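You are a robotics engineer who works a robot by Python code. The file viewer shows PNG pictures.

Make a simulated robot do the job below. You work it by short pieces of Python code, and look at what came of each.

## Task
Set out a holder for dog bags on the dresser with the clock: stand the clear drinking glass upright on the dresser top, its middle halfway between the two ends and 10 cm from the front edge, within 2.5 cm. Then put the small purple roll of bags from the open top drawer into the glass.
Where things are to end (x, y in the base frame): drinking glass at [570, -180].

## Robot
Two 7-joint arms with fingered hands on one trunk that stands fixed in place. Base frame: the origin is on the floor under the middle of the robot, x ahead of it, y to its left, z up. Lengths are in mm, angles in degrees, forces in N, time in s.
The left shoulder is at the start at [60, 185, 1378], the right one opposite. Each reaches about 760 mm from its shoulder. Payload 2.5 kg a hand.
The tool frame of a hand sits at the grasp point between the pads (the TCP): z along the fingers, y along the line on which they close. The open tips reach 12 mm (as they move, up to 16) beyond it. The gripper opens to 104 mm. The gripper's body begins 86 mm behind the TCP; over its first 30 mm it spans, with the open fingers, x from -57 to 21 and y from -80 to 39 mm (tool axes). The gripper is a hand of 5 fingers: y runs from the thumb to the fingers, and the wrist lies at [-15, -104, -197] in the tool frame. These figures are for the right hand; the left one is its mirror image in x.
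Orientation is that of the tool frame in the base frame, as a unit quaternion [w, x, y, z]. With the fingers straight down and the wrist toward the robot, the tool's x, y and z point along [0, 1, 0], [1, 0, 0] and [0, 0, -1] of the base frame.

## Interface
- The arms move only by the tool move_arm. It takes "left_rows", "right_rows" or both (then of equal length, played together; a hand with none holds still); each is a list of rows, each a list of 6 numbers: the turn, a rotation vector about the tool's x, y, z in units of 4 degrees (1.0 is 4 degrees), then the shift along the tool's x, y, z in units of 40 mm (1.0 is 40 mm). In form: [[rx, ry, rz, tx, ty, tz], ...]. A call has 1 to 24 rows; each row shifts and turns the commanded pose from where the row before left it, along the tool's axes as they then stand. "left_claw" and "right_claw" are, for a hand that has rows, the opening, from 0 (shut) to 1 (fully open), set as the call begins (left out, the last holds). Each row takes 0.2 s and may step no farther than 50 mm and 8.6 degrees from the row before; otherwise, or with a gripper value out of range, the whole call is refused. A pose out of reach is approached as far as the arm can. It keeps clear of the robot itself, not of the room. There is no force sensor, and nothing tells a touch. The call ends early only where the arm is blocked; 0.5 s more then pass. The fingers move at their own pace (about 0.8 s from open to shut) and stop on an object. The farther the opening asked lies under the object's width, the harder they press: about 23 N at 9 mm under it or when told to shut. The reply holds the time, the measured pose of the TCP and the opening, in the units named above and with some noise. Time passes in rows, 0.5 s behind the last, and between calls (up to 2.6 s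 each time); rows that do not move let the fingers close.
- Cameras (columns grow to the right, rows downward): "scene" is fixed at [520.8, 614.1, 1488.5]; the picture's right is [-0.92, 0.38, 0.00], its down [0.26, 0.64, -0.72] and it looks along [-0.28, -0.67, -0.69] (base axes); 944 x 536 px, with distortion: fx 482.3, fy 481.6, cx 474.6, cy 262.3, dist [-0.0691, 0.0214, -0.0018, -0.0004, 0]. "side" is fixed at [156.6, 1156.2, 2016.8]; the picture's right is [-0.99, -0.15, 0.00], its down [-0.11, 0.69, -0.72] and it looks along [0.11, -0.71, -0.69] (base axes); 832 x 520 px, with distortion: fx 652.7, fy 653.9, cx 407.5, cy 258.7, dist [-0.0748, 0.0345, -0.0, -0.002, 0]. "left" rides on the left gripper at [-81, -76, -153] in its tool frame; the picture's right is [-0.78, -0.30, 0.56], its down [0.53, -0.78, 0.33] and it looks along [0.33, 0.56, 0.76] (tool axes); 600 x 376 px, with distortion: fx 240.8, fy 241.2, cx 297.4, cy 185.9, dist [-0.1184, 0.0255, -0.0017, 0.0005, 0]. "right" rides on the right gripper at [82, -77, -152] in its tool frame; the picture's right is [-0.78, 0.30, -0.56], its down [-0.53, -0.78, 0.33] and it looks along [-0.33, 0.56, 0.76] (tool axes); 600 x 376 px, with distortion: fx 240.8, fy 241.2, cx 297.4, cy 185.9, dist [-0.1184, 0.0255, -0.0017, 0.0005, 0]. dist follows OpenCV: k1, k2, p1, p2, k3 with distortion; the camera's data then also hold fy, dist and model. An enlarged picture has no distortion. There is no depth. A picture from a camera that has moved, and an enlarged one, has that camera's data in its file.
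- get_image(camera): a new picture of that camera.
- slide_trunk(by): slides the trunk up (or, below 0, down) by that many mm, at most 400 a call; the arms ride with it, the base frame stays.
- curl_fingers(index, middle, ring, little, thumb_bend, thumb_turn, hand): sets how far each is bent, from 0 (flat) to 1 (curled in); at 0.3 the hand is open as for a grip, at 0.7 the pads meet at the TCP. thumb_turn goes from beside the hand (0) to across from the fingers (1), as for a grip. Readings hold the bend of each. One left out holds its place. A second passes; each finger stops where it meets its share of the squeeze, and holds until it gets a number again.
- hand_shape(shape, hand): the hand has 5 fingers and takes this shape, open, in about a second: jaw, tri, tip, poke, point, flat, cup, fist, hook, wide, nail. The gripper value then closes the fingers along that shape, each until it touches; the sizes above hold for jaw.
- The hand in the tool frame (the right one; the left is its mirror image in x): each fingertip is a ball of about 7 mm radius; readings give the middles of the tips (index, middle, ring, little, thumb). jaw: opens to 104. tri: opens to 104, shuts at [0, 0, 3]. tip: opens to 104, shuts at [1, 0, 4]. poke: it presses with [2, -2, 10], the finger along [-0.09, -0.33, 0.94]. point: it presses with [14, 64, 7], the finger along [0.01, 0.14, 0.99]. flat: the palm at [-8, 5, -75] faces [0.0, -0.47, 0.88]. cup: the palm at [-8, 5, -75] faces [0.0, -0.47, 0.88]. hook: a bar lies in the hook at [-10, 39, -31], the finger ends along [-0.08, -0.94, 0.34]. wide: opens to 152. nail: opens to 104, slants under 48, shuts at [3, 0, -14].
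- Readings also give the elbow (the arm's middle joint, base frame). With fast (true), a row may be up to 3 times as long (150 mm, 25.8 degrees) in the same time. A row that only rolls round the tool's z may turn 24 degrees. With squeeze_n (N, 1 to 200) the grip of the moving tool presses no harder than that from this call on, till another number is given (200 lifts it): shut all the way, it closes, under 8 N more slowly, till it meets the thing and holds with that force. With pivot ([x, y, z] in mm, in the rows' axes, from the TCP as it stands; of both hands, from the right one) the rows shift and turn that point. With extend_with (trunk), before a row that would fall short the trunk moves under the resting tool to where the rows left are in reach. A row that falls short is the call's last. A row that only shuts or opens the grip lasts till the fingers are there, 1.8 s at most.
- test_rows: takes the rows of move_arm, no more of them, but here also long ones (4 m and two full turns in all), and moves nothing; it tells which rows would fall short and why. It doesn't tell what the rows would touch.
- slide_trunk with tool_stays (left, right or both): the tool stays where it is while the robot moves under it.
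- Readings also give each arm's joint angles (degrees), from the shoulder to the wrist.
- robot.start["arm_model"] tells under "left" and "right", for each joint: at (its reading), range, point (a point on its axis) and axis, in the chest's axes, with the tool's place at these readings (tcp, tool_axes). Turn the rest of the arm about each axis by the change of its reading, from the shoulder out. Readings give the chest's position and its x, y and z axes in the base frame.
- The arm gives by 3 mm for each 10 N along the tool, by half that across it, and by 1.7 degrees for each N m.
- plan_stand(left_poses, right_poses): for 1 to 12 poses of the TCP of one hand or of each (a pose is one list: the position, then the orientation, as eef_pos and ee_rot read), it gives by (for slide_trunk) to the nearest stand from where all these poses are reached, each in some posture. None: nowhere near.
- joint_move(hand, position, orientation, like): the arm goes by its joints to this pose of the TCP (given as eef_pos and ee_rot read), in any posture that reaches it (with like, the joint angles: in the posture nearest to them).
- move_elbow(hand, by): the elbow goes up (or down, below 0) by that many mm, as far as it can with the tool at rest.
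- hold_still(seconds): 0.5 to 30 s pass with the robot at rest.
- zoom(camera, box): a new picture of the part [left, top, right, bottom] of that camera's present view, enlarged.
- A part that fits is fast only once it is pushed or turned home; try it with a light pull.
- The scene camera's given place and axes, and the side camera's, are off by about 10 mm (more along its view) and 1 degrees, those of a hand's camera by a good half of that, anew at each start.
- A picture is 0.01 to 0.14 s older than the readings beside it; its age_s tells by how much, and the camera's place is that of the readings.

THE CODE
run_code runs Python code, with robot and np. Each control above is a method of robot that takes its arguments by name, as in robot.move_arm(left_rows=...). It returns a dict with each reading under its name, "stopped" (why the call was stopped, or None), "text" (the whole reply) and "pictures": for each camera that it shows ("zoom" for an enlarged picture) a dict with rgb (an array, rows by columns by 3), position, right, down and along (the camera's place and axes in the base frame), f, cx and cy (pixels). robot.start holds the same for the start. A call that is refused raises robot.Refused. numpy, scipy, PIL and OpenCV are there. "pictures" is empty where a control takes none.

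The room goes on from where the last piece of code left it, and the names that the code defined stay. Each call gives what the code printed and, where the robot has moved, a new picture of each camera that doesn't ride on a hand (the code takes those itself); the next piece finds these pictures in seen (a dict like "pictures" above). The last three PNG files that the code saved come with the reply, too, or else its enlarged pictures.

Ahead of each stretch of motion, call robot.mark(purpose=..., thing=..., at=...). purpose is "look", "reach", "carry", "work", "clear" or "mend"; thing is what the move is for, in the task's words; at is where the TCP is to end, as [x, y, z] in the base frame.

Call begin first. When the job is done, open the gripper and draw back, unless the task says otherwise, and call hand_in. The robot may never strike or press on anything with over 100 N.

Request:
begin()

```text
The code runs in /workdir/runs/start0.
time_s: 0.0
left_eef_pos: [529.8, 45.2, 1151.4]
left_ee_rot: [0.0, 0.707, 0.707, 0.0]
left_finger_gap: 103.2
left_shape: jaw
left_bend: [0.3, 0.3, 0.3, 0.3, 0.3, 0.97]
left_fingertips: [[-5.5, 57.6, 2.3], [10.2, 59.0, 4.5], [28.5, 60.0, -0.6], [42.7, 57.7, -19.3], [1.2, -58.7, 2.3]]
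left_joint angles: [50.4, 12.3, -41.4, 95.3, 18.1, -97.2, 41.9]
left_elbow: [273.9, 228.2, 1219.0]
right_eef_pos: [336.7, -296.8, 1107.5]
right_ee_rot: [0.001, 0.707, 0.707, 0.0]
right_finger_gap: 103.2
right_shape: jaw
right_bend: [0.3, 0.3, 0.3, 0.3, 0.3, 0.97]
right_fingertips: [[5.5, 58.1, 3.3], [-11.2, 59.5, 3.9], [-28.0, 59.4, 0.0], [-42.5, 57.6, -19.1], [0.2, -58.8, 1.8]]
right_joint angles: [-9.2, 119.6, -29.0, 138.5, 20.8, -29.8, 97.8]
right_elbow: [99.4, -426.7, 1499.8]
trunk travel left (down, up): [-773.0, 167.0]
chest position: [0.1, -0.4, 1378.4]
chest axes: [[1.0, -0.0004, 0.0], [0.0004, 1.0, 0.0], [0.0, 0.0, 1.0]]
at 0 s; pictures: scene, side
```

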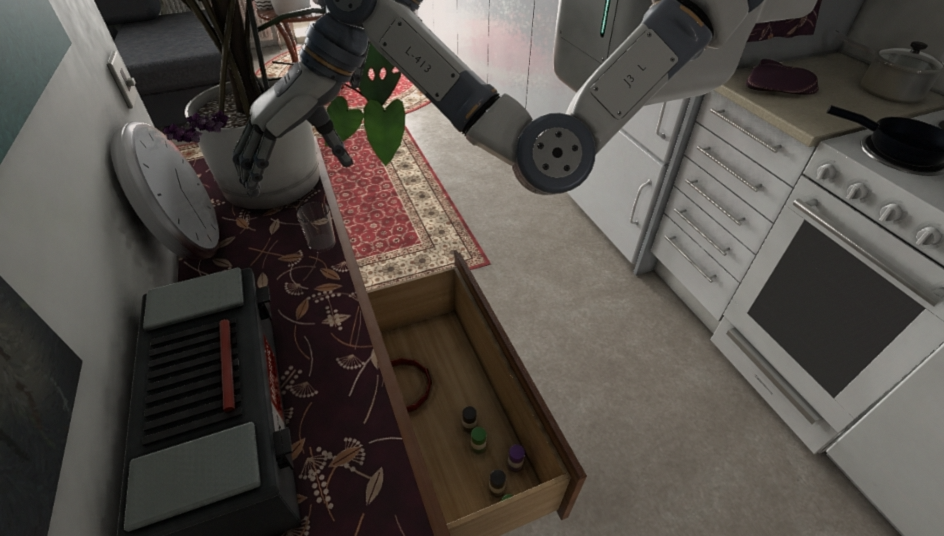

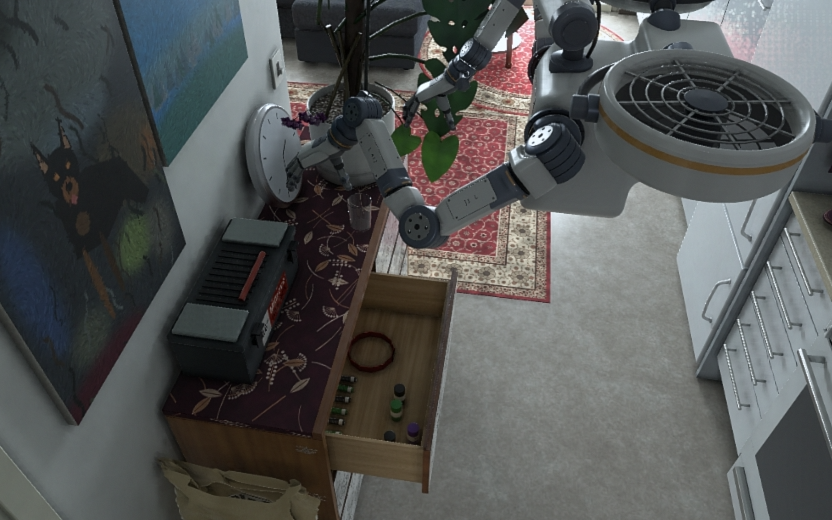

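```python
from PIL import Image
import cv2, json
print(robot.start.keys())
print(robot.start['arm_model'])
for k,v in robot.start['pictures'].items():
    print(k,{a:b for a,b in v.items() if a!='rgb'})
def save(p,name):
    Image.fromarray(np.asarray(p['rgb']).astype(np.uint8)).save(name)
Z={}
def zoom(cam,box,name):
    r=robot.zoom(camera=cam,box=box)
    p=r['pictures']['zoom']; Z[name]=p
    save(p,name+'.png')
    print(name,p['rgb'].shape,{a:b for a,b in p.items() if a!='rgb'})
    return p
zoom('scene',[240,150,400,300],'s_glass')
zoom('scene',[360,330,600,536],'s_drawer')
zoom('side',[300,300,470,480],'d_drawer')
```

```text
dict_keys(['stopped', 'text', 'time_s', 'left_eef_pos', 'left_ee_rot', 'left_finger_gap', 'left_shape', 'left_bend', 'left_fingertips', 'left_joint angles', 'left_elbow', 'right_eef_pos', 'right_ee_rot', 'right_finger_gap', 'right_shape', 'right_bend', 'right_fingertips', 'right_joint angles', 'right_elbow', 'trunk travel left (down, up)', 'chest position', 'chest axes', 'pictures', 'arm_model'])
{'left': {'at': [50.43, 12.27, -41.36, 95.27, 18.12, -97.21, 41.89], 'range': [[-66.0, 170.0], [-23.0, 147.0], [-147.0, 147.0], [2.0, 144.0], [-164.0, 164.0], [-115.0, 115.0], [-172.0, 172.0]], 'point': [[60.0, 126.2, 0.0], [60.0, 185.0, 0.0], [121.0, 202.2, -50.4], [275.1, 229.4, -158.3], [334.0, 177.4, -124.5], [425.0, 60.2, -28.2], [458.1, 60.3, -72.2]], 'axis': [[0.0, -1.0, 0.0], [0.637, 0.0, 0.7709], [-0.7533, -0.2124, 0.6224], [-0.2979, -0.7335, -0.6109], [-0.5147, 0.6624, -0.5443], [-0.5332, -0.7445, -0.4019], [-0.6016, -0.0004, 0.7988]], 'slides': [False, False, False, False, False, False, False], 'tcp': [529.4, 45.3, -225.5], 'tool_axes': [[-0.0003, 1.0, 0.0002], [1.0, 0.0003, -0.0003], [-0.0003, 0.0002, -1.0]]}, 'right': {'at': [-9.21, 119.59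, -29.0, 138.52, 20.78, -29.84, 97.83], 'range': [[-66.0, 170.0], [-23.0, 147.0], [-147.0, 147.0], [2.0, 144.0], [-164.0, 164.0], [-115.0, 115.0], [-172.0, 172.0]], 'point': [[60.0, -126.2, 0.0], [60.0, -185.0, 0.0], [66.4, -255.4, 39.5], [97.3, -424.6, 120.5], [149.2, -398.7, 57.6], [231.9, -311.5, -72.1], [265.0, -311.5, -116.0]], 'axis': [[0.0, -1.0, 0.0], [-0.9871, 0.0, 0.1601], [0.0791, -0.8695, 0.4875], [0.6003, 0.4319, 0.6731], [0.4679, 0.4929, -0.7336], [0.7914, 0.1358, 0.5961], [0.6016, 0.0, -0.7988]], 'slides': [False, False, False, False, False, False, False], 'tcp': [336.3, -296.5, -269.4], 'tool_axes': [[0.0004, 1.0, 0.0002], [1.0, -0.0004, -0.0002], [-0.0002, 0.0002, -1.0]]}}
scene {'position': array([ 520.8,  614.1, 1488.5]), 'right': array([-0.924 ,  0.3823,  0.    ]), 'down': array([ 0.2647,  0.6397, -0.7216]), 'along': array([-0.2759, -0.6668, -0.6923]), 'f': 482.3, 'cx': 474.6, 'cy': 262.3, 'fy': 481.6, 'dist': array([-0.0691,  0.0214, -0.0018, -0.0004,  0.    ]), 'model': 'radial', 'age_s': 0.088}
right {'position': array([ 259.2, -214.1, 1260.4]), 'right': array([ 0.2959, -0.7765,  0.5563]), 'down': array([-0.7778, -0.5339, -0.3316]), 'along': array([ 0.5544, -0.3346, -0.7619]), 'f': 240.8, 'cx': 297.4, 'cy': 185.9, 'fy': 241.2, 'dist': array([-0.1184,  0.0255, -0.0017,  0.0005,  0.    ]), 'model': 'radial', 'age_s': 0.052}
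left {'position': array([ 454.1,  -35.8, 1305.5]), 'right': array([-0.2967, -0.776 , -0.5567]), 'down': array([-0.7769,  0.535 , -0.3319]), 'along': array([ 0.5554,  0.334 , -0.7615]), 'f': 240.8, 'cx': 297.4, 'cy': 185.9, 'fy': 241.2, 'dist': array([-0.1184,  0.0255, -0.0017,  0.0005,  0.    ]), 'model': 'radial', 'age_s': 0.026}
side {'position': array([ 156.6, 1156.2, 2016.8]), 'right': array([-0.9884, -0.1516,  0.    ]), 'down': array([-0.1052,  0.6861, -0.7198]), 'along': array([ 0.1091, -0.7115, -0.6942]), 'f': 652.7, 'cx': 407.5, 'cy': 258.7, 'fy': 653.9, 'dist': array([-0.0748,  0.0345, -0.    , -0.002 ,  0.    ]), 'model': 'radial', 'age_s': 0.096}
s_glass (536, 944, 3) {'position': array([ 520.8,  614.1, 1488.5]), 'right': array([-0.924 ,  0.3823,  0.    ]), 'down': array([ 0.2647,  0.6397, -0.7216]), 'along': array([-0.2759, -0.6668, -0.6923]), 'f': 1690.9, 'cx': 1021.5, 'cy': 400.4, 'age_s': 0.088}
s_drawer (536, 944, 3) {'position': array([ 520.8,  614.1, 1488.5]), 'right': array([-0.924 ,  0.3823,  0.    ]), 'down': array([ 0.2647,  0.6397, -0.7216]), 'along': array([-0.2759, -0.6668, -0.6923]), 'f': 1206.3, 'cx': 457.7, 'cy': -170.0, 'age_s': 0.088}
d_drawer (518, 832, 3) {'position': array([ 156.6, 1156.2, 2016.8]), 'right': array([-0.9884, -0.1516,  0.    ]), 'down': array([-0.1052,  0.6861, -0.7198]), 'along': array([ 0.1091, -0.7115, -0.6942]), 'f': 1861.6, 'cx': 480.2, 'cy': -117.8, 'age_s': 0.096}
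at 0 s; pictures: s_glass.png, s_drawer.png, d_drawer.png
```

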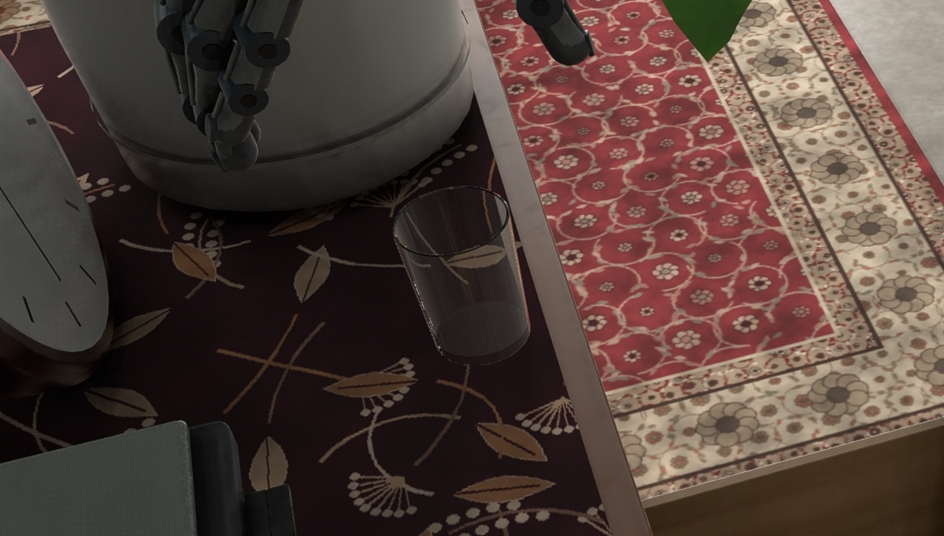

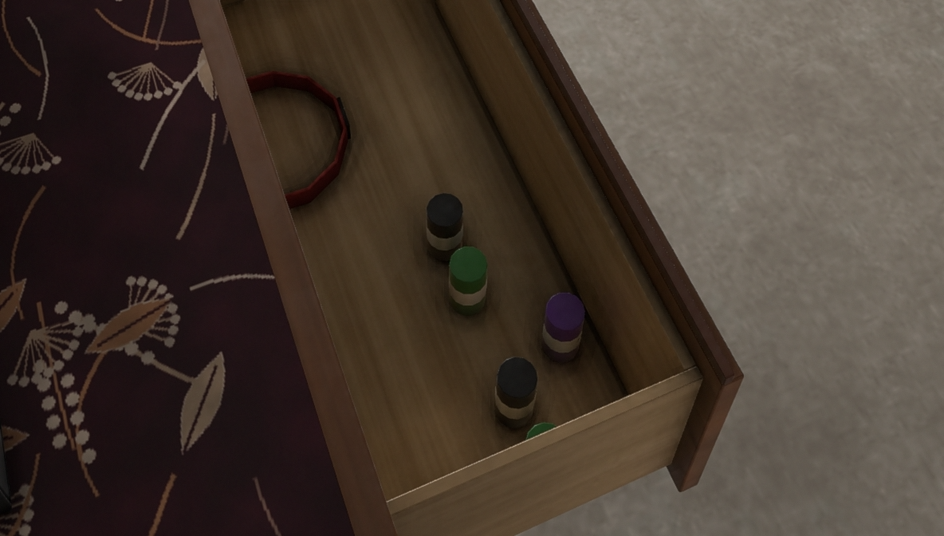

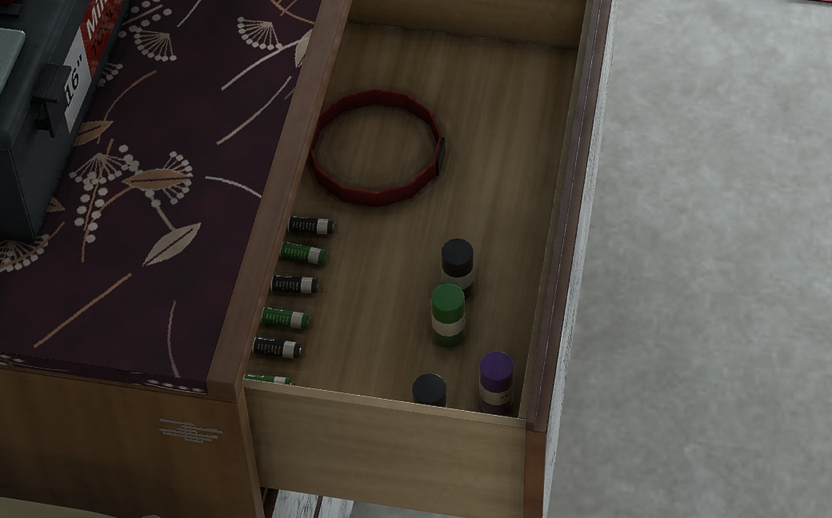

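```python
P0=robot.start['pictures']
for c in ['left','right']:
    im=Image.fromarray(np.asarray(P0[c]['rgb']).astype(np.uint8)).resize((1200,752),Image.LANCZOS); im.save(c+'0.png')
zoom('side',[230,130,430,260],'d_glass')
```

```text
d_glass (518, 832, 3) {'position': array([ 156.6, 1156.2, 2016.8]), 'right': array([-0.9884, -0.1516,  0.    ]), 'down': array([-0.1052,  0.6861, -0.7198]), 'along': array([ 0.1091, -0.7115, -0.6942]), 'f': 2590.0, 'cx': 725.4, 'cy': 513.3, 'age_s': 0.096}
at 0 s; pictures: left0.png, right0.png, d_glass.png
```

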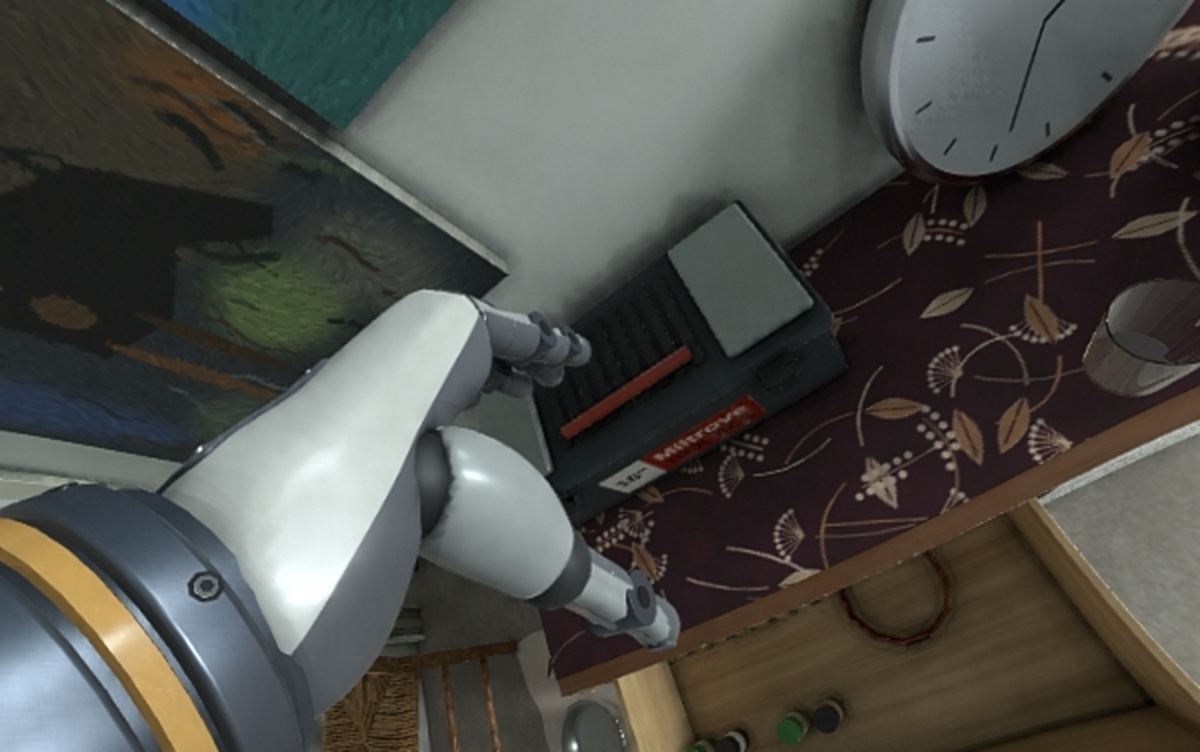

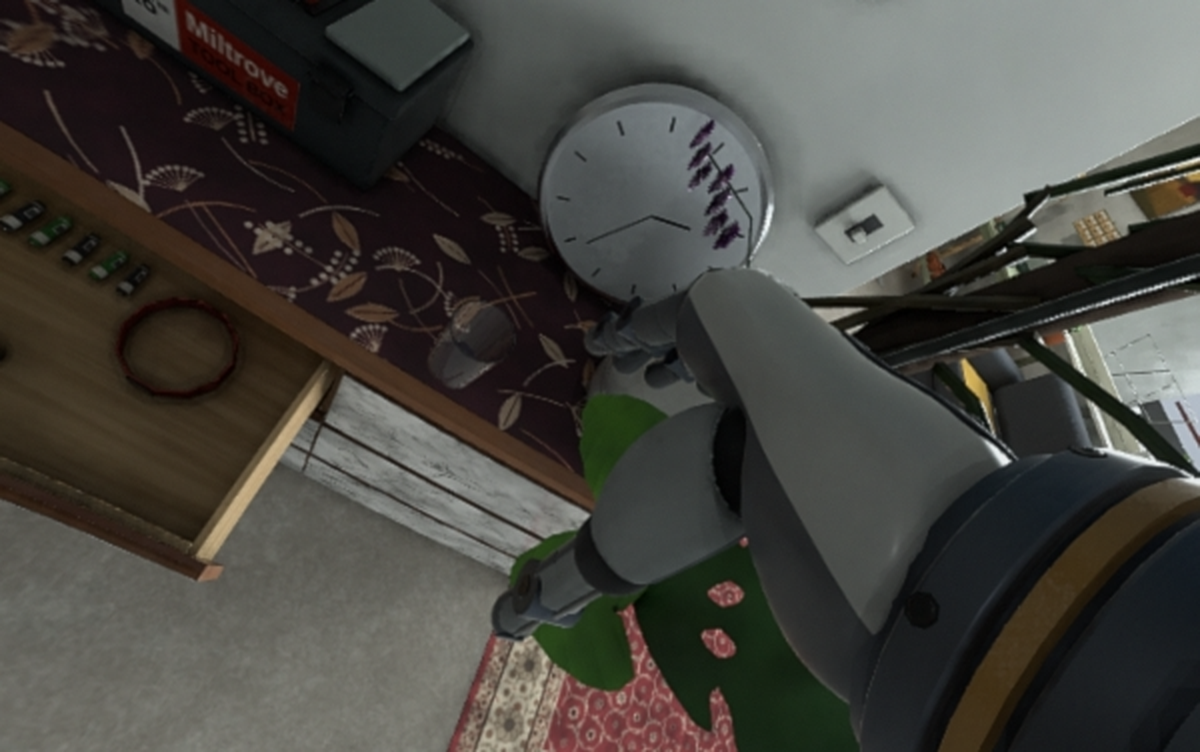

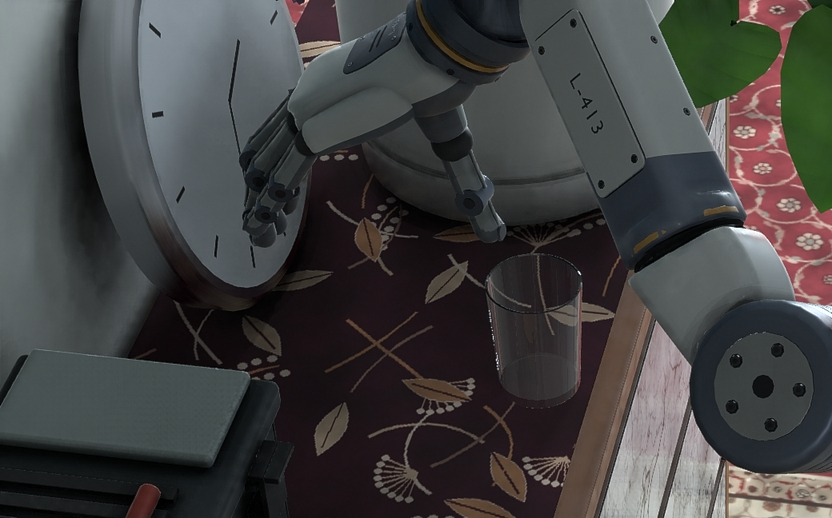

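```python
zoom('right',[170,120,310,220],'r_glass')
zoom('left',[470,110,600,230],'l_glass')
zoom('scene',[280,190,360,265],'s_glass2')
```

```text
r_glass (377, 600, 3) {'position': array([ 259.2, -214.1, 1260.4]), 'right': array([ 0.2959, -0.7765,  0.5563]), 'down': array([-0.7778, -0.5339, -0.3316]), 'along': array([ 0.5544, -0.3346, -0.7619]), 'f': 872.4, 'cx': 517.9, 'cy': 247.9, 'age_s': 0.052}
l_glass (377, 600, 3) {'position': array([ 454.1,  -35.8, 1305.5]), 'right': array([-0.2967, -0.776 , -0.5567]), 'down': array([-0.7769,  0.535 , -0.3319]), 'along': array([ 0.5554,  0.334 , -0.7615]), 'f': 654.7, 'cx': -368.0, 'cy': 235.2, 'age_s': 0.026}
s_glass2 (536, 944, 3) {'position': array([ 520.8,  614.1, 1488.5]), 'right': array([-0.924 ,  0.3823,  0.    ]), 'down': array([ 0.2647,  0.6397, -0.7216]), 'along': array([-0.2759, -0.6668, -0.6923]), 'f': 3401.3, 'cx': 1571.5, 'cy': 515.4, 'age_s': 0.088}
at 0 s; pictures: r_glass.png, l_glass.png, s_glass2.png
```

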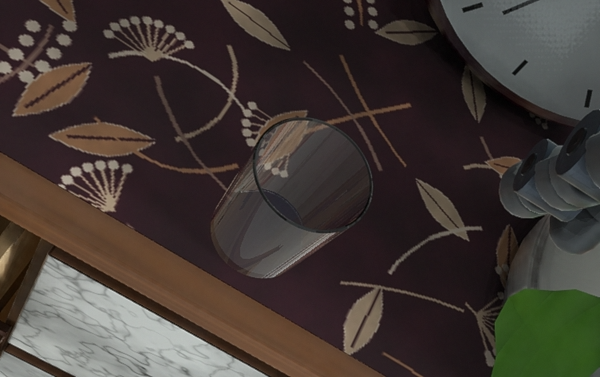

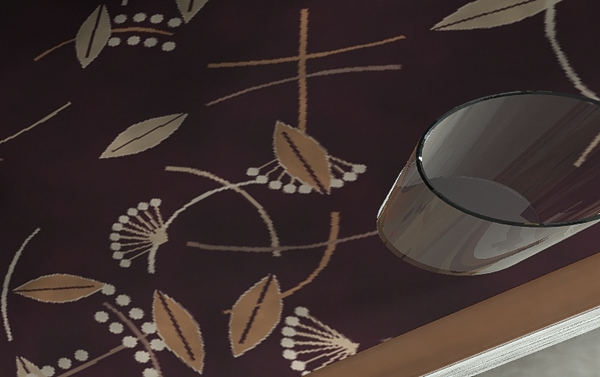

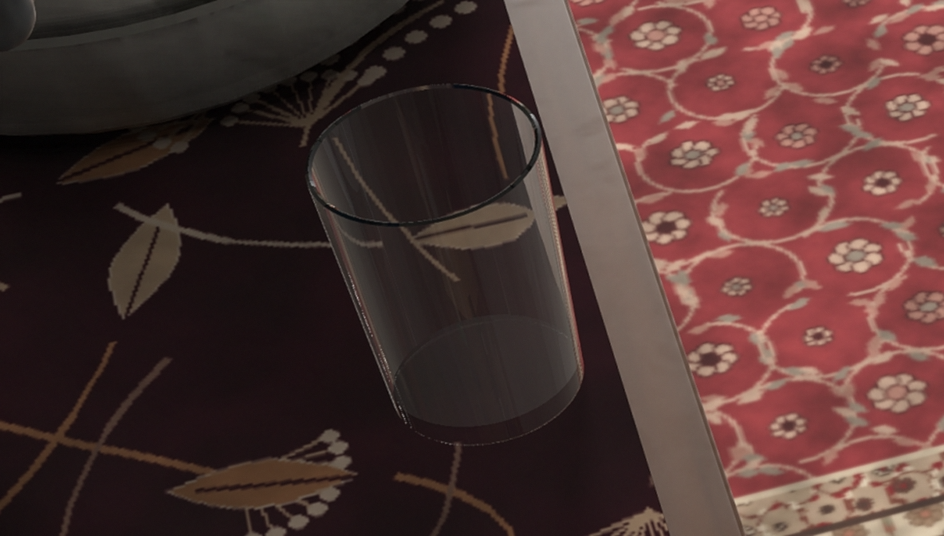

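```python
def ray(p,u,v):
    if 'dist' in p and p.get('dist') is not None:
        K=np.array([[p['f'],0,p['cx']],[0,p.get('fy',p['f']),p['cy']],[0,0,1]])
        x,y=cv2.undistortPointsIter(np.array([[[u,v]]],float),K,np.array(p['dist'],float),None,None,(3,100,1e-9))[0,0]
    else:
        x=(u-p['cx'])/p['f']; y=(v-p['cy'])/p['f']
    d=np.array(p['along'])+x*np.array(p['right'])+y*np.array(p['down'])
    return np.array(p['position'],float),d/np.linalg.norm(d)
def proj(p,X):
    X=np.atleast_2d(X)-p['position']
    c=np.stack([X@p['right'],X@p['down'],X@p['along']],1)
    x=c[:,0]/c[:,2]; y=c[:,1]/c[:,2]
    if 'dist' in p:
        k1,k2,p1,p2,k3=p['dist']; r2=x*x+y*y; g=1+k1*r2+k2*r2*r2
        x,y=x*g+2*p1*x*y+p2*(r2+2*x*x), y*g+p1*(r2+2*y*y)+2*p2*x*y
    return np.stack([x*p['f']+p['cx'],y*p.get('fy',p['f'])+p['cy']],1)
def tri(obs):
    A=np.zeros((3,3));b=np.zeros(3);R=[]
    for p,u,v in obs:
        o,d=ray(p,u,v);M=np.eye(3)-np.outer(d,d);A+=M;b+=M@o;R.append((o,M))
    X=np.linalg.solve(A,b)
    return X.round(1),[round(float(np.linalg.norm(M@(X-o))),1) for o,M in R]
def onz(p,u,v,z):
    o,d=ray(p,u,v);return (o+d*(z-o[2])/d[2]).round(1)
ob=[(Z['r_glass'],372,112),(Z['l_glass'],303,58),(Z['s_glass2'],62,437),(Z['d_glass'],381,349)]
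print(tri(ob),tri(ob[:2]),tri(ob[2:]))
ob=[(Z['r_glass'],313,175),(Z['l_glass'],520,158),(Z['s_glass2'],424,154),(Z['d_glass'],534,283)]
print('rim',tri(ob),tri(ob[:2]),tri([ob[0],ob[2]]))
ob=[(Z['s_drawer'],565,310),(Z['d_drawer'],496,366)]
print('purple',tri(ob))
ob=[(Z['s_drawer'],468,263),(Z['d_drawer'],448,297),(P0['left'],396,364)]
print('green',tri(ob),tri(ob[:2]))
ob=[(Z['s_drawer'],445,209),(Z['d_drawer'],457,252),(P0['left'],414,358.5)]
print('black',tri(ob),tri(ob[:2]))
```

```text
(array([ 652.8, -295.3,  754.7]), [4.7, 9.4, 10.9, 17.8]) (array([ 650. , -293.3,  766.4]), [6.0, 6.0]) (array([ 658.9, -329.6,  722.8]), [14.0, 14.0])
rim (array([ 523.6, -270.5,  848.3]), [5.4, 8.5, 9.4, 13.5]) (array([ 524.9, -269.8,  851.6]), [6.6, 6.6]) (array([ 523.8, -267.3,  855.2]), [6.4, 6.4])
purple (array([277.6, 250.2, 532.6]), [5.7, 5.7])
green (array([335.2, 203.7, 566.1]), [10.0, 8.1, 3.1]) (array([333.3, 181.3, 527.7]), [5.7, 5.7])
black (array([334.7, 153.6, 566.4]), [10.3, 8.4, 2.9]) (array([333. , 129.9, 528.5]), [6.5, 6.5])
at 0 s; pictures: none, as the robot has not moved
```

```python
from scipy.spatial.transform import Rotation as Rot
def Rq(q): return Rot.from_quat([q[1],q[2],q[3],q[0]]).as_matrix()
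def qR(R):
    x,y,z,w=Rot.from_matrix(R).as_quat(); return [w,x,y,z]
S=robot.start
def tips(S,h): return np.array(S[h+'_eef_pos'])+np.array(S[h+'_fingertips'])@Rq(S[h+'_ee_rot']).T
def ov(p,pts,name,sc=1,r=None):
    im=np.ascontiguousarray(np.asarray(p['rgb']).astype(np.uint8))
    im=(255*(im/255.)**0.7).astype(np.uint8)
    im=cv2.resize(im,None,fx=sc,fy=sc,interpolation=cv2.INTER_CUBIC)
    for X in np.atleast_2d(pts):
        u,v=proj(p,X)[0]
        rad=2 if r is None else r*p['f']/((X-p['position'])@p['along'])*sc
        if abs(u)<1e4 and abs(v)<1e4: cv2.circle(im,(int(round((u+.5)*sc-.5)),int(round((v+.5)*sc-.5))),int(round(rad)),(0,255,0),1)
    Image.fromarray(im).save(name+'.png')
zoom('scene',[215,110,375,210],'s_hand')
zoom('side',[270,120,380,215],'d_hand')
zoom('side',[385,50,495,190],'d_rhand')
T=np.vstack([tips(S,'left'),tips(S,'right')])
ov(Z['s_hand'],T,'o1',r=7);ov(Z['d_hand'],T,'o2',r=7);ov(Z['d_rhand'],T,'o3',r=7)
```

```text
s_hand (536, 944, 3) {'position': array([ 520.8,  614.1, 1488.5]), 'right': array([-0.924 ,  0.3823,  0.    ]), 'down': array([ 0.2647,  0.6397, -0.7216]), 'along': array([-0.2759, -0.6668, -0.6923]), 'f': 2501.4, 'cx': 1419.8, 'cy': 807.9, 'age_s': 0.088}
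d_hand (518, 832, 3) {'position': array([ 156.6, 1156.2, 2016.8]), 'right': array([-0.9884, -0.1516,  0.    ]), 'down': array([-0.1052,  0.6861, -0.7198]), 'along': array([ 0.1091, -0.7115, -0.6942]), 'f': 3539.4, 'cx': 864.9, 'cy': 754.9, 'age_s': 0.096}
d_rhand (518, 832, 3) {'position': array([ 156.6, 1156.2, 2016.8]), 'right': array([-0.9884, -0.1516,  0.    ]), 'down': array([-0.1052,  0.6861, -0.7198]), 'along': array([ 0.1091, -0.7115, -0.6942]), 'f': 2389.3, 'cx': 295.3, 'cy': 769.6, 'age_s': 0.096}
at 0 s; pictures: o1.png, o2.png, o3.png
```

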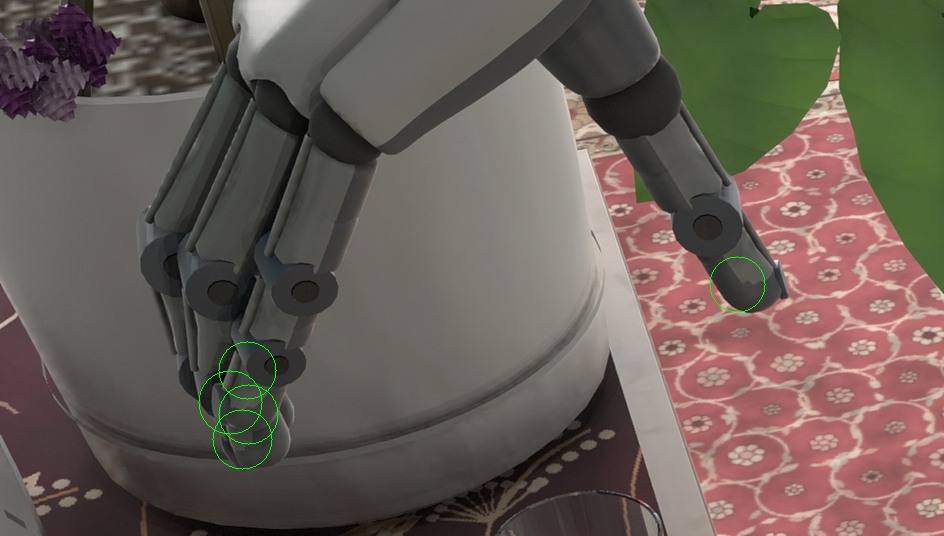

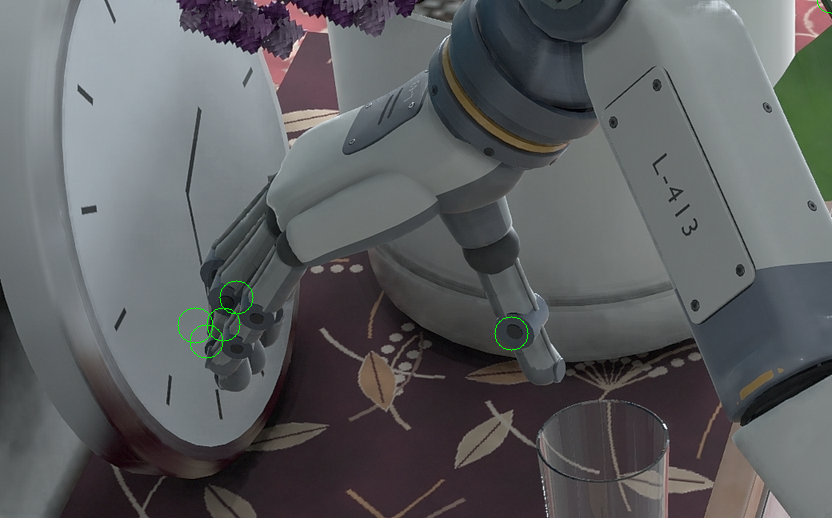

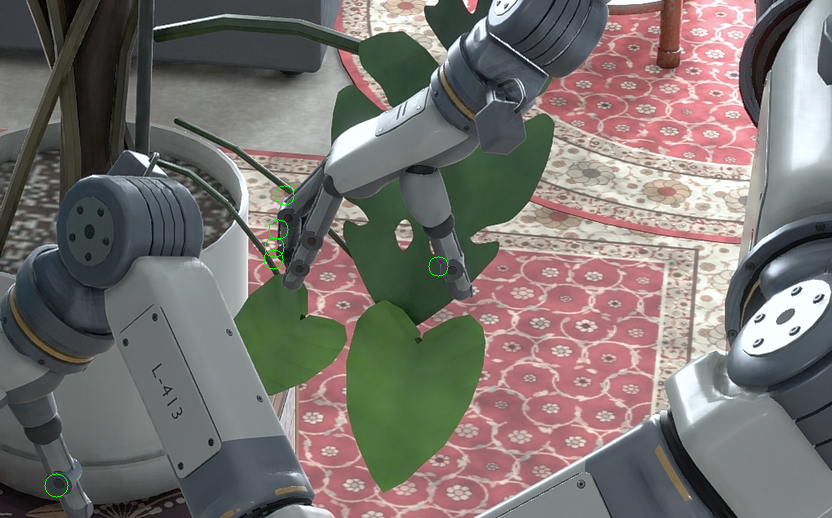

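```python
import io,contextlib
def zq(cam,box,name):
    r=robot.zoom(camera=cam,box=box); p=r['pictures']['zoom']; p['cam']=cam; Z[name]=p; return p
for n,c in [('s_glass','scene'),('s_drawer','scene'),('d_drawer','side'),('d_glass','side'),('r_glass','right'),('l_glass','left'),('s_glass2','scene'),('s_hand','scene'),('d_hand','side'),('d_rhand','side')]: Z[n]['cam']=c
for c in P0: P0[c]['cam']=c
zq('scene',[170,170,450,536],'s_top'); zq('side',[160,170,400,440],'d_top')
zq('left',[270,60,600,350],'l_top'); zq('right',[0,0,310,260],'r_top')
def ortho(p,z,x0=430,x1=880,y0=-450,y1=420,s=1.0):
    xs=np.arange(x1,x0,-s); ys=np.arange(y1,y0,-s)
    XX,YY=np.meshgrid(xs,ys,indexing='ij')
    uv=proj(p,np.stack([XX.ravel(),YY.ravel(),np.full(XX.size,z)],1)).reshape(XX.shape+(2,)).astype(np.float32)
    return cv2.remap(np.asarray(p['rgb']).astype(np.uint8),uv[...,0],uv[...,1],cv2.INTER_CUBIC)
O={n:ortho(Z[n],760) for n in ['s_top','d_top','l_top','r_top']}
g=lambda im:(255*(im/255.)**0.6).astype(np.uint8)
Image.fromarray(g(np.vstack([np.hstack([O['s_top'],O['d_top']]),np.hstack([O['l_top'],O['r_top']])]))).save('ortho.png')
```

```text
at 0 s; pictures: ortho.png
```

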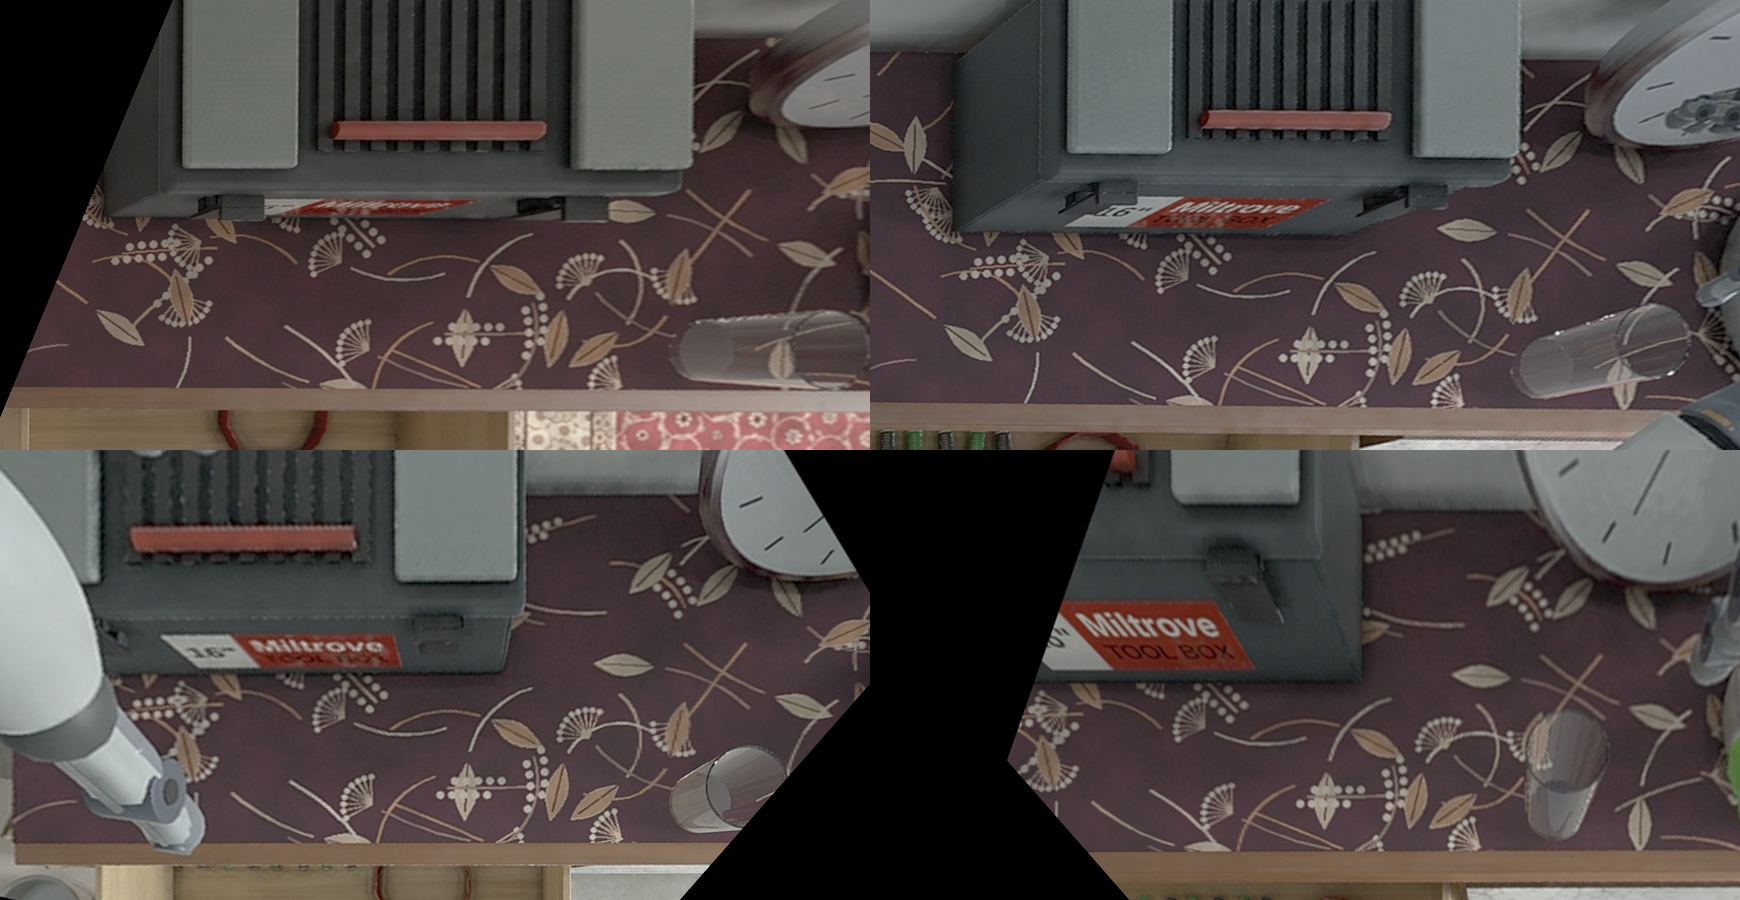

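```python
feat=[(718,221),(680,277),(580,272),(630,212),(515,281),(462,335),(595,349),(557,338),(355,338),(330,258),(365,240),(180,295),(120,328),(185,245),(135,255),(805,254),(720,132),(792,145),(845,182),(395,355),(635,280),(225,232),(605,372),(535,320)]
gr={n:cv2.GaussianBlur(cv2.cvtColor(g(O[n]),cv2.COLOR_RGB2GRAY),(0,0),1.0).astype(np.float32) for n in O}
off={'s_top':(0,0),'d_top':(-22,17),'l_top':(0,4),'r_top':(-4,12)}
OBS=[] # (pointid,picture,u,v)
for i,(u,v) in enumerate(feat):
    h=17; t=gr['s_top'][v-h:v+h+1,u-h:u+h+1]; line=[]
    for n in O:
        cu,cv_=u+off[n][0],v+off[n][1]; m=h+12
        w=gr[n][cv_-m:cv_+m+1,cu-m:cu+m+1]
        if w.shape!=(2*m+1,2*m+1): continue
        c=cv2.matchTemplate(w,t,cv2.TM_CCOEFF_NORMED); _,mx,_,(a,b)=cv2.minMaxLoc(c)
        if mx<0.8 or a in(0,24) or b in (0,24): continue
        da=(c[b,a-1]-c[b,a+1])/(2*(c[b,a-1]-2*c[b,a]+c[b,a+1])); db=(c[b-1,a]-c[b+1,a])/(2*(c[b-1,a]-2*c[b,a]+c[b+1,a]))
        uu,vv=cu-12+a+da,cv_-12+b+db
        X=np.array([880-vv,420-uu,760]); q=proj(Z[n],X)[0]
        OBS.append((f'c{i}',Z[n],q[0],q[1])); line.append((n,round(uu-u,1),round(vv-v,1)))
    print(i,line)
zq('left',[240,130,380,340],'l_f'); zq('right',[220,130,360,340],'r_f')
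ov(Z['l_f'],tips(S,'left'),'o1',sc=2,r=7); ov(Z['r_f'],tips(S,'right'),'o2',sc=2,r=7)
```

```text
0 [('s_top', np.float32(-0.0), np.float32(-0.0)), ('d_top', np.float32(-30.4), np.float32(19.4)), ('l_top', np.float32(-2.6), np.float32(2.8))]
1 [('s_top', np.float32(0.0), np.float32(0.0)), ('d_top', np.float32(-29.2), np.float32(18.7)), ('l_top', np.float32(-1.4), np.float32(2.6))]
2 [('s_top', np.float32(0.0), np.float32(0.0)), ('d_top', np.float32(-27.1), np.float32(18.1)), ('l_top', np.float32(-0.3), np.float32(3.5)), ('r_top', np.float32(-11.9), np.float32(13.6))]
3 [('s_top', np.float32(0.0), np.float32(0.0)), ('d_top', np.float32(-28.3), np.float32(18.9)), ('l_top', np.float32(-1.5), np.float32(3.7)), ('r_top', np.float32(-14.0), np.float32(14.9))]
4 [('s_top', np.float32(0.0), np.float32(0.0)), ('d_top', np.float32(-25.6), np.float32(17.7)), ('l_top', np.float32(1.0), np.float32(3.9)), ('r_top', np.float32(-9.5), np.float32(14.0))]
5 [('s_top', np.float32(-0.0), np.float32(-0.0)), ('d_top', np.float32(-25.0), np.float32(17.2)), ('l_top', np.float32(2.2), np.float32(3.9)), ('r_top', np.float32(-8.0), np.float32(12.8))]
6 [('s_top', np.float32(-0.0), np.float32(-0.0)), ('d_top', np.float32(-27.4), np.float32(17.8)), ('l_top', np.float32(0.6), np.float32(2.8)), ('r_top', np.float32(-10.7), np.float32(11.5))]
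7 [('s_top', np.float32(0.0), np.float32(0.0)), ('d_top', np.float32(-26.5), np.float32(17.8)), ('l_top', np.float32(1.0), np.float32(3.3)), ('r_top', np.float32(-10.2), np.float32(12.2))]
8 [('s_top', np.float32(0.0), np.float32(0.0)), ('d_top', np.float32(-23.6), np.float32(16.7)), ('l_top', np.float32(3.8), np.float32(4.7)), ('r_top', np.float32(-5.8), np.float32(13.5))]
9 [('s_top', np.float32(-0.0), np.float32(0.0)), ('d_top', np.float32(-23.4), np.float32(16.5)), ('l_top', np.float32(3.5), np.float32(5.5)), ('r_top', np.float32(-6.0), np.float32(15.2))]
10 [('s_top', np.float32(0.0), np.float32(-0.0)), ('d_top', np.float32(-23.7), np.float32(16.7)), ('l_top', np.float32(2.7), np.float32(5.4)), ('r_top', np.float32(-7.0), np.float32(15.3))]
11 [('s_top', np.float32(0.0), np.float32(0.0)), ('d_top', np.float32(-22.1), np.float32(15.6)), ('l_top', np.float32(6.6), np.float32(6.1)), ('r_top', np.float32(-3.3), np.float32(15.4))]
12 [('s_top', np.float32(-0.0), np.float32(0.0)), ('d_top', np.float32(-22.1), np.float32(15.2))]
13 [('s_top', np.float32(0.0), np.float32(-0.0)), ('d_top', np.float32(-22.0), np.float32(15.4)), ('l_top', np.float32(6.2), np.float32(6.7)), ('r_top', np.float32(-3.6), np.float32(16.1))]
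14 [('s_top', np.float32(0.0), np.float32(-0.0)), ('d_top', np.float32(-21.8), np.float32(15.1))]
15 [('s_top', np.float32(-0.0), np.float32(-0.0)), ('d_top', np.float32(-32.2), np.float32(19.9)), ('l_top', np.float32(-3.1), np.float32(2.0))]
16 [('s_top', np.float32(0.0), np.float32(-0.0)), ('d_top', np.float32(-30.5), np.float32(19.7)), ('l_top', np.float32(-4.1), np.float32(3.8))]
17 [('s_top', np.float32(0.0), np.float32(-0.0)), ('d_top', np.float32(-32.8), np.float32(20.1)), ('l_top', np.float32(-4.9), np.float32(2.9))]
18 []
19 [('s_top', np.float32(0.0), np.float32(0.0)), ('d_top', np.float32(-24.0), np.float32(16.9)), ('l_top', np.float32(3.5), np.float32(4.1)), ('r_top', np.float32(-6.3), np.float32(12.9))]
20 [('s_top', np.float32(0.0), np.float32(-0.0)), ('d_top', np.float32(-28.1), np.float32(18.6)), ('l_top', np.float32(-0.8), np.float32(3.1)), ('r_top', np.float32(-13.4), np.float32(13.3))]
21 [('s_top', np.float32(0.0), np.float32(-0.0)), ('d_top', np.float32(-22.3), np.float32(15.9)), ('l_top', np.float32(4.9), np.float32(6.5)), ('r_top', np.float32(-4.6), np.float32(16.1))]
22 [('s_top', np.float32(0.0), np.float32(-0.0)), ('d_top', np.float32(-27.4), np.float32(17.9)), ('l_top', np.float32(0.9), np.float32(2.8)), ('r_top', np.float32(-10.9), np.float32(11.2))]
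23 [('s_top', np.float32(-0.0), np.float32(-0.0)), ('d_top', np.float32(-26.2), np.float32(17.7)), ('l_top', np.float32(1.1), np.float32(3.5)), ('r_top', np.float32(-10.0), np.float32(12.6))]
at 0 s; pictures: o1.png, o2.png
```

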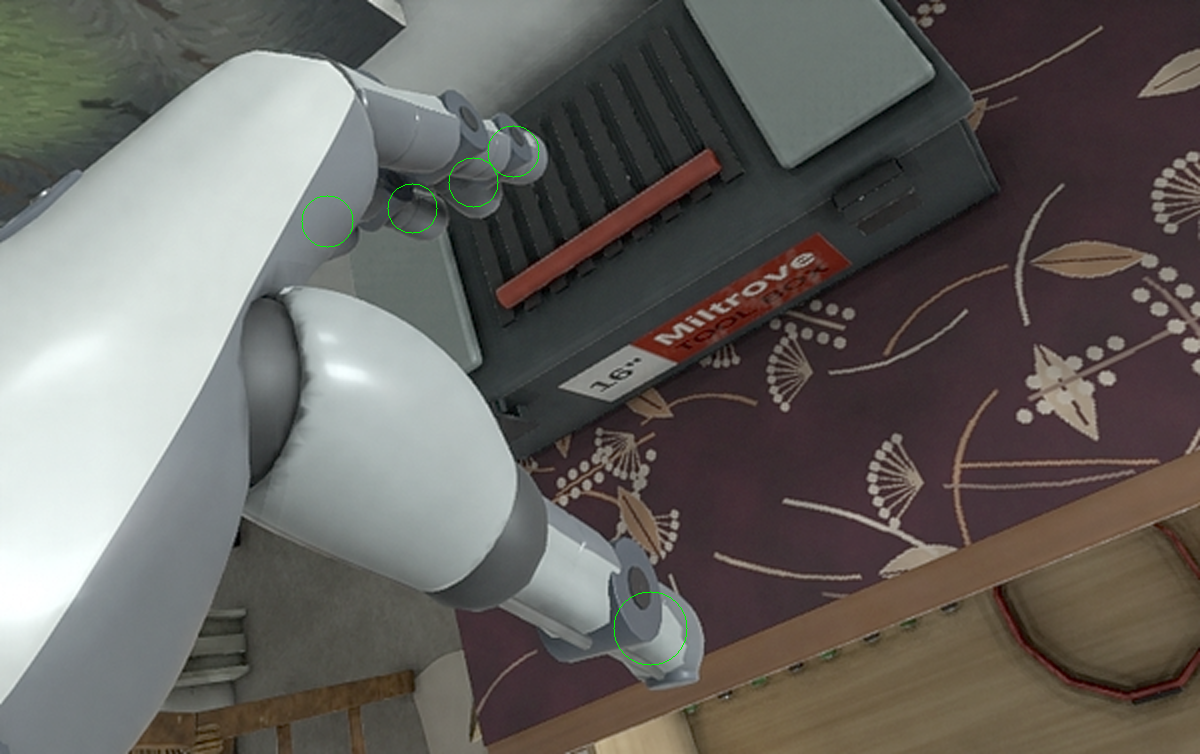

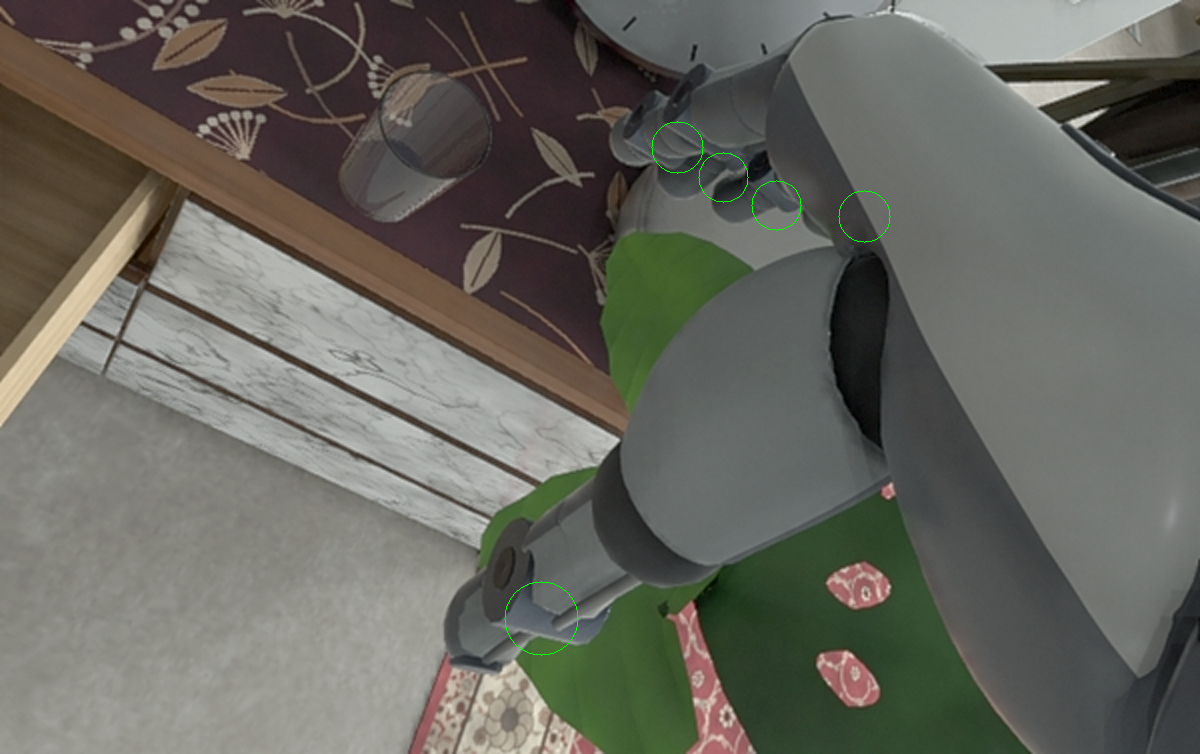

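```python
from scipy.optimize import least_squares
TL,TR=tips(S,'left'),tips(S,'right')
KN=[(TL[4],Z['s_hand'],749,284),(TL[4],Z['d_hand'],543,369),(TR[4],Z['d_rhand'],461,289),(TR[0],Z['d_rhand'],292,279),
(TL[0],Z['l_f'],259,77),(TL[1],Z['l_f'],237.5,96),(TL[2],Z['l_f'],210,106.5),(TL[4],Z['l_f'],331,322),
(TR[0],Z['r_f'],318,70),(TR[1],Z['r_f'],340.5,87.5),(TR[2],Z['r_f'],368.5,99),(TR[4],Z['r_f'],241,315)]
OB2=[('pur',Z['s_drawer'],565,310),('pur',Z['d_drawer'],496,366),('grn',Z['s_drawer'],468,263),('grn',Z['d_drawer'],448,297),('grn',P0['left'],395.5,364),
('blk',Z['s_drawer'],445,209),('blk',Z['d_drawer'],457,252),('blk',P0['left'],413.5,358.5),
('blk2',Z['s_drawer'],517,376),('blk2',Z['d_drawer'],429,388),
('fpo',Z['s_drawer'],743,375),('fpo',Z['d_drawer'],547,432),('fpi',Z['s_drawer'],724,384),('fpi',Z['d_drawer'],527,430),
('rim',Z['r_glass'],313,175),('rim',Z['s_glass2'],424,154),('rim',Z['d_glass'],534,283)]
cams=['scene','side','left','right']
def corr(p,c):
    # c: rotvec(3, camera axes) + shift (3, camera axes)
    B=np.stack([p['right'],p['down'],p['along']],1); U,_,Vt=np.linalg.svd(B); B=U@Vt
    B2=B@Rot.from_rotvec(c[:3]).as_matrix()
    q=dict(p); q['right'],q['down'],q['along']=B2.T; q['position']=p['position']+B@c[3:]; return q
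ALL=OBS+OB2
ids=sorted(set(o[0] for o in ALL if sum(1 for k in ALL if k[0]==o[0])>1))
X0=np.array([tri([(o[1],o[2],o[3]) for o in ALL if o[0]==i])[0] for i in ids])
def res(x,det=False):
    C={c:x[6*i:6*i+6] for i,c in enumerate(cams)}; zt=x[24]; X=x[25:].reshape(-1,3); r=[]
    cache={}
    def cp(p):
        if id(p) not in cache: cache[id(p)]=corr(p,C[p['cam']])
        return cache[id(p)]
    for i,p,u,v in ALL:
        if i not in ids: continue
        q=cp(p); P=X[ids.index(i)]; d=(P-q['position'])@q['along']
        e=(proj(q,P)[0]-[u,v])*d/p['f']; r+=list(e/(0.5 if i[0]=='c' else 1.0))
        if det and i[0]!='c': print(i,p['cam'],e.round(1))
    for P,p,u,v in KN:
        q=cp(p); d=(P-q['position'])@q['along']; e=(proj(q,P)[0]-[u,v])*d/p['f']; r+=list(e/1.3)
        if det: print('kn',p['cam'],e.round(1))
    for j,i in enumerate(ids):
        if i[0]=='c': r.append((X[j,2]-zt)/0.3)
    for c in cams:
        k=1 if c in('scene','side') else .6
        r+=list(C[c][:3]/np.radians(.7*k))+list(C[c][3:]/(np.array([7,7,12])*k))
    return np.array(r)
sol=least_squares(res,np.r_[np.zeros(24),760,X0.ravel()],x_scale='jac')
x=sol.x; print(sol.cost,len(sol.fun)); res(x,True)
CC={c:x[6*i:6*i+6] for i,c in enumerate(cams)}
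for c in cams: print(c,np.degrees(CC[c][:3]).round(2),CC[c][3:].round(1))
cov=np.linalg.inv(sol.jac.T@sol.jac); sd=np.sqrt(np.diag(cov))
print('ztop',x[24],sd[24])
for j,i in enumerate(ids):
    if i[0]!='c' or i=='c0': print(i,x[25+3*j:28+3*j].round(1),sd[25+3*j:28+3*j].round(1))
def C(p): return corr(p,CC[p['cam']])
```

```text
20.173586704877216 271
pur scene [-0.1  0.4]
pur side [ 0.3 -0.4]
grn scene [-1.2  0.1]
grn side [-0.   0.2]
grn left [0.2 1.1]
blk scene [-1.1  0.2]
blk side [0.4 0.1]
blk left [-0.   0.7]
blk2 scene [-0.   0.1]
blk2 side [ 0.1 -0.1]
fpo scene [ 0.2 -0.7]
fpo side [-0.5  0.6]
fpi scene [ 0.  -0.2]
fpi side [-0.1  0.2]
rim right [-0.   0.1]
rim scene [ 0.1 -0.4]
rim side [-0.3  0.4]
kn scene [-1.2 -0.9]
kn side [-1.5 -1.5]
kn side [-0.4 -0.4]
kn side [1.3 0.1]
kn left [0.2 1.9]
kn left [ 1.1 -0.2]
kn left [-0.5  1.3]
kn left [-0.7 -0.7]
kn right [-0.2  1. ]
kn right [ 0.5 -0.1]
kn right [-0.   1.2]
kn right [ 0.4 -1.7]
scene [-0.26  0.15 -0.58] [-2.2 -3.8 -0.2]
side [ 0.34 -0.2  -0.49] [-6.1 -7.1 13.1]
left [-0.12 -0.36  0.28] [-0.4 -3.1 -0.3]
right [0.19 0.38 0.2 ] [9.6 1.3 2.1]
ztop 755.5500408948022 1.8960364929957028
blk [340.3 157.2 590.3] [1.7 1.6 3.2]
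blk2 [340.3 301.6 593.8] [1.8 2.7 4.6]
c0 [ 659.7 -294.2  755.5] [1.7 1.3 1.9]
fpi [244.5 395.3 711.2] [1.9 2.5 3.7]
fpo [229.4 394.2 709.7] [2.  2.5 3.7]
grn [340.6 206.3 589.9] [1.7 1.7 3.2]
pur [286.6 270.8 594. ] [1.8 2.6 4.5]
rim [ 530.  -276.6  849. ] [1.4 1.3 1.9]
at 0 s; pictures: none, as the robot has not moved
```

```python
zt=755.5
def circ(c,r,n=60):
    a=np.linspace(0,2*np.pi,n,endpoint=False); return np.array(c)+np.stack([r*np.cos(a),r*np.sin(a),0*a],1)
def ovd(p,pts,name=None,sc=1,gam=.7):
    im=(255*(np.asarray(p['rgb'])/255.)**gam).astype(np.uint8)
    im=cv2.resize(np.ascontiguousarray(im),None,fx=sc,fy=sc,interpolation=cv2.INTER_CUBIC)
    for u,v in proj(p,pts):
        if abs(u)<1e4 and abs(v)<1e4: cv2.circle(im,(int(round((u+.5)*sc-.5)),int(round((v+.5)*sc-.5))),1,(0,255,0),-1)
    if name: Image.fromarray(im).save(name+'.png')
    return im
G=np.array([530,-276.6])
pts=np.vstack([circ([*G,849],34),circ([*G,zt],29)])
a=ovd(C(Z['s_glass2']),pts); b=ovd(C(Z['r_glass']),pts,sc=1.422)[:536]; 
Image.fromarray(np.hstack([a[:,200:700],b[:536,150:750]])).save('o1.png')
zq('scene',[290,0,440,180],'s_leaf'); zq('side',[290,0,500,200],'d_leaf')
ovd(Z['s_leaf'],np.zeros((1,3)),'o2'); ovd(Z['d_leaf'],np.zeros((1,3)),'o3')
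```

```text
at 0 s; pictures: o1.png, o2.png, o3.png
```

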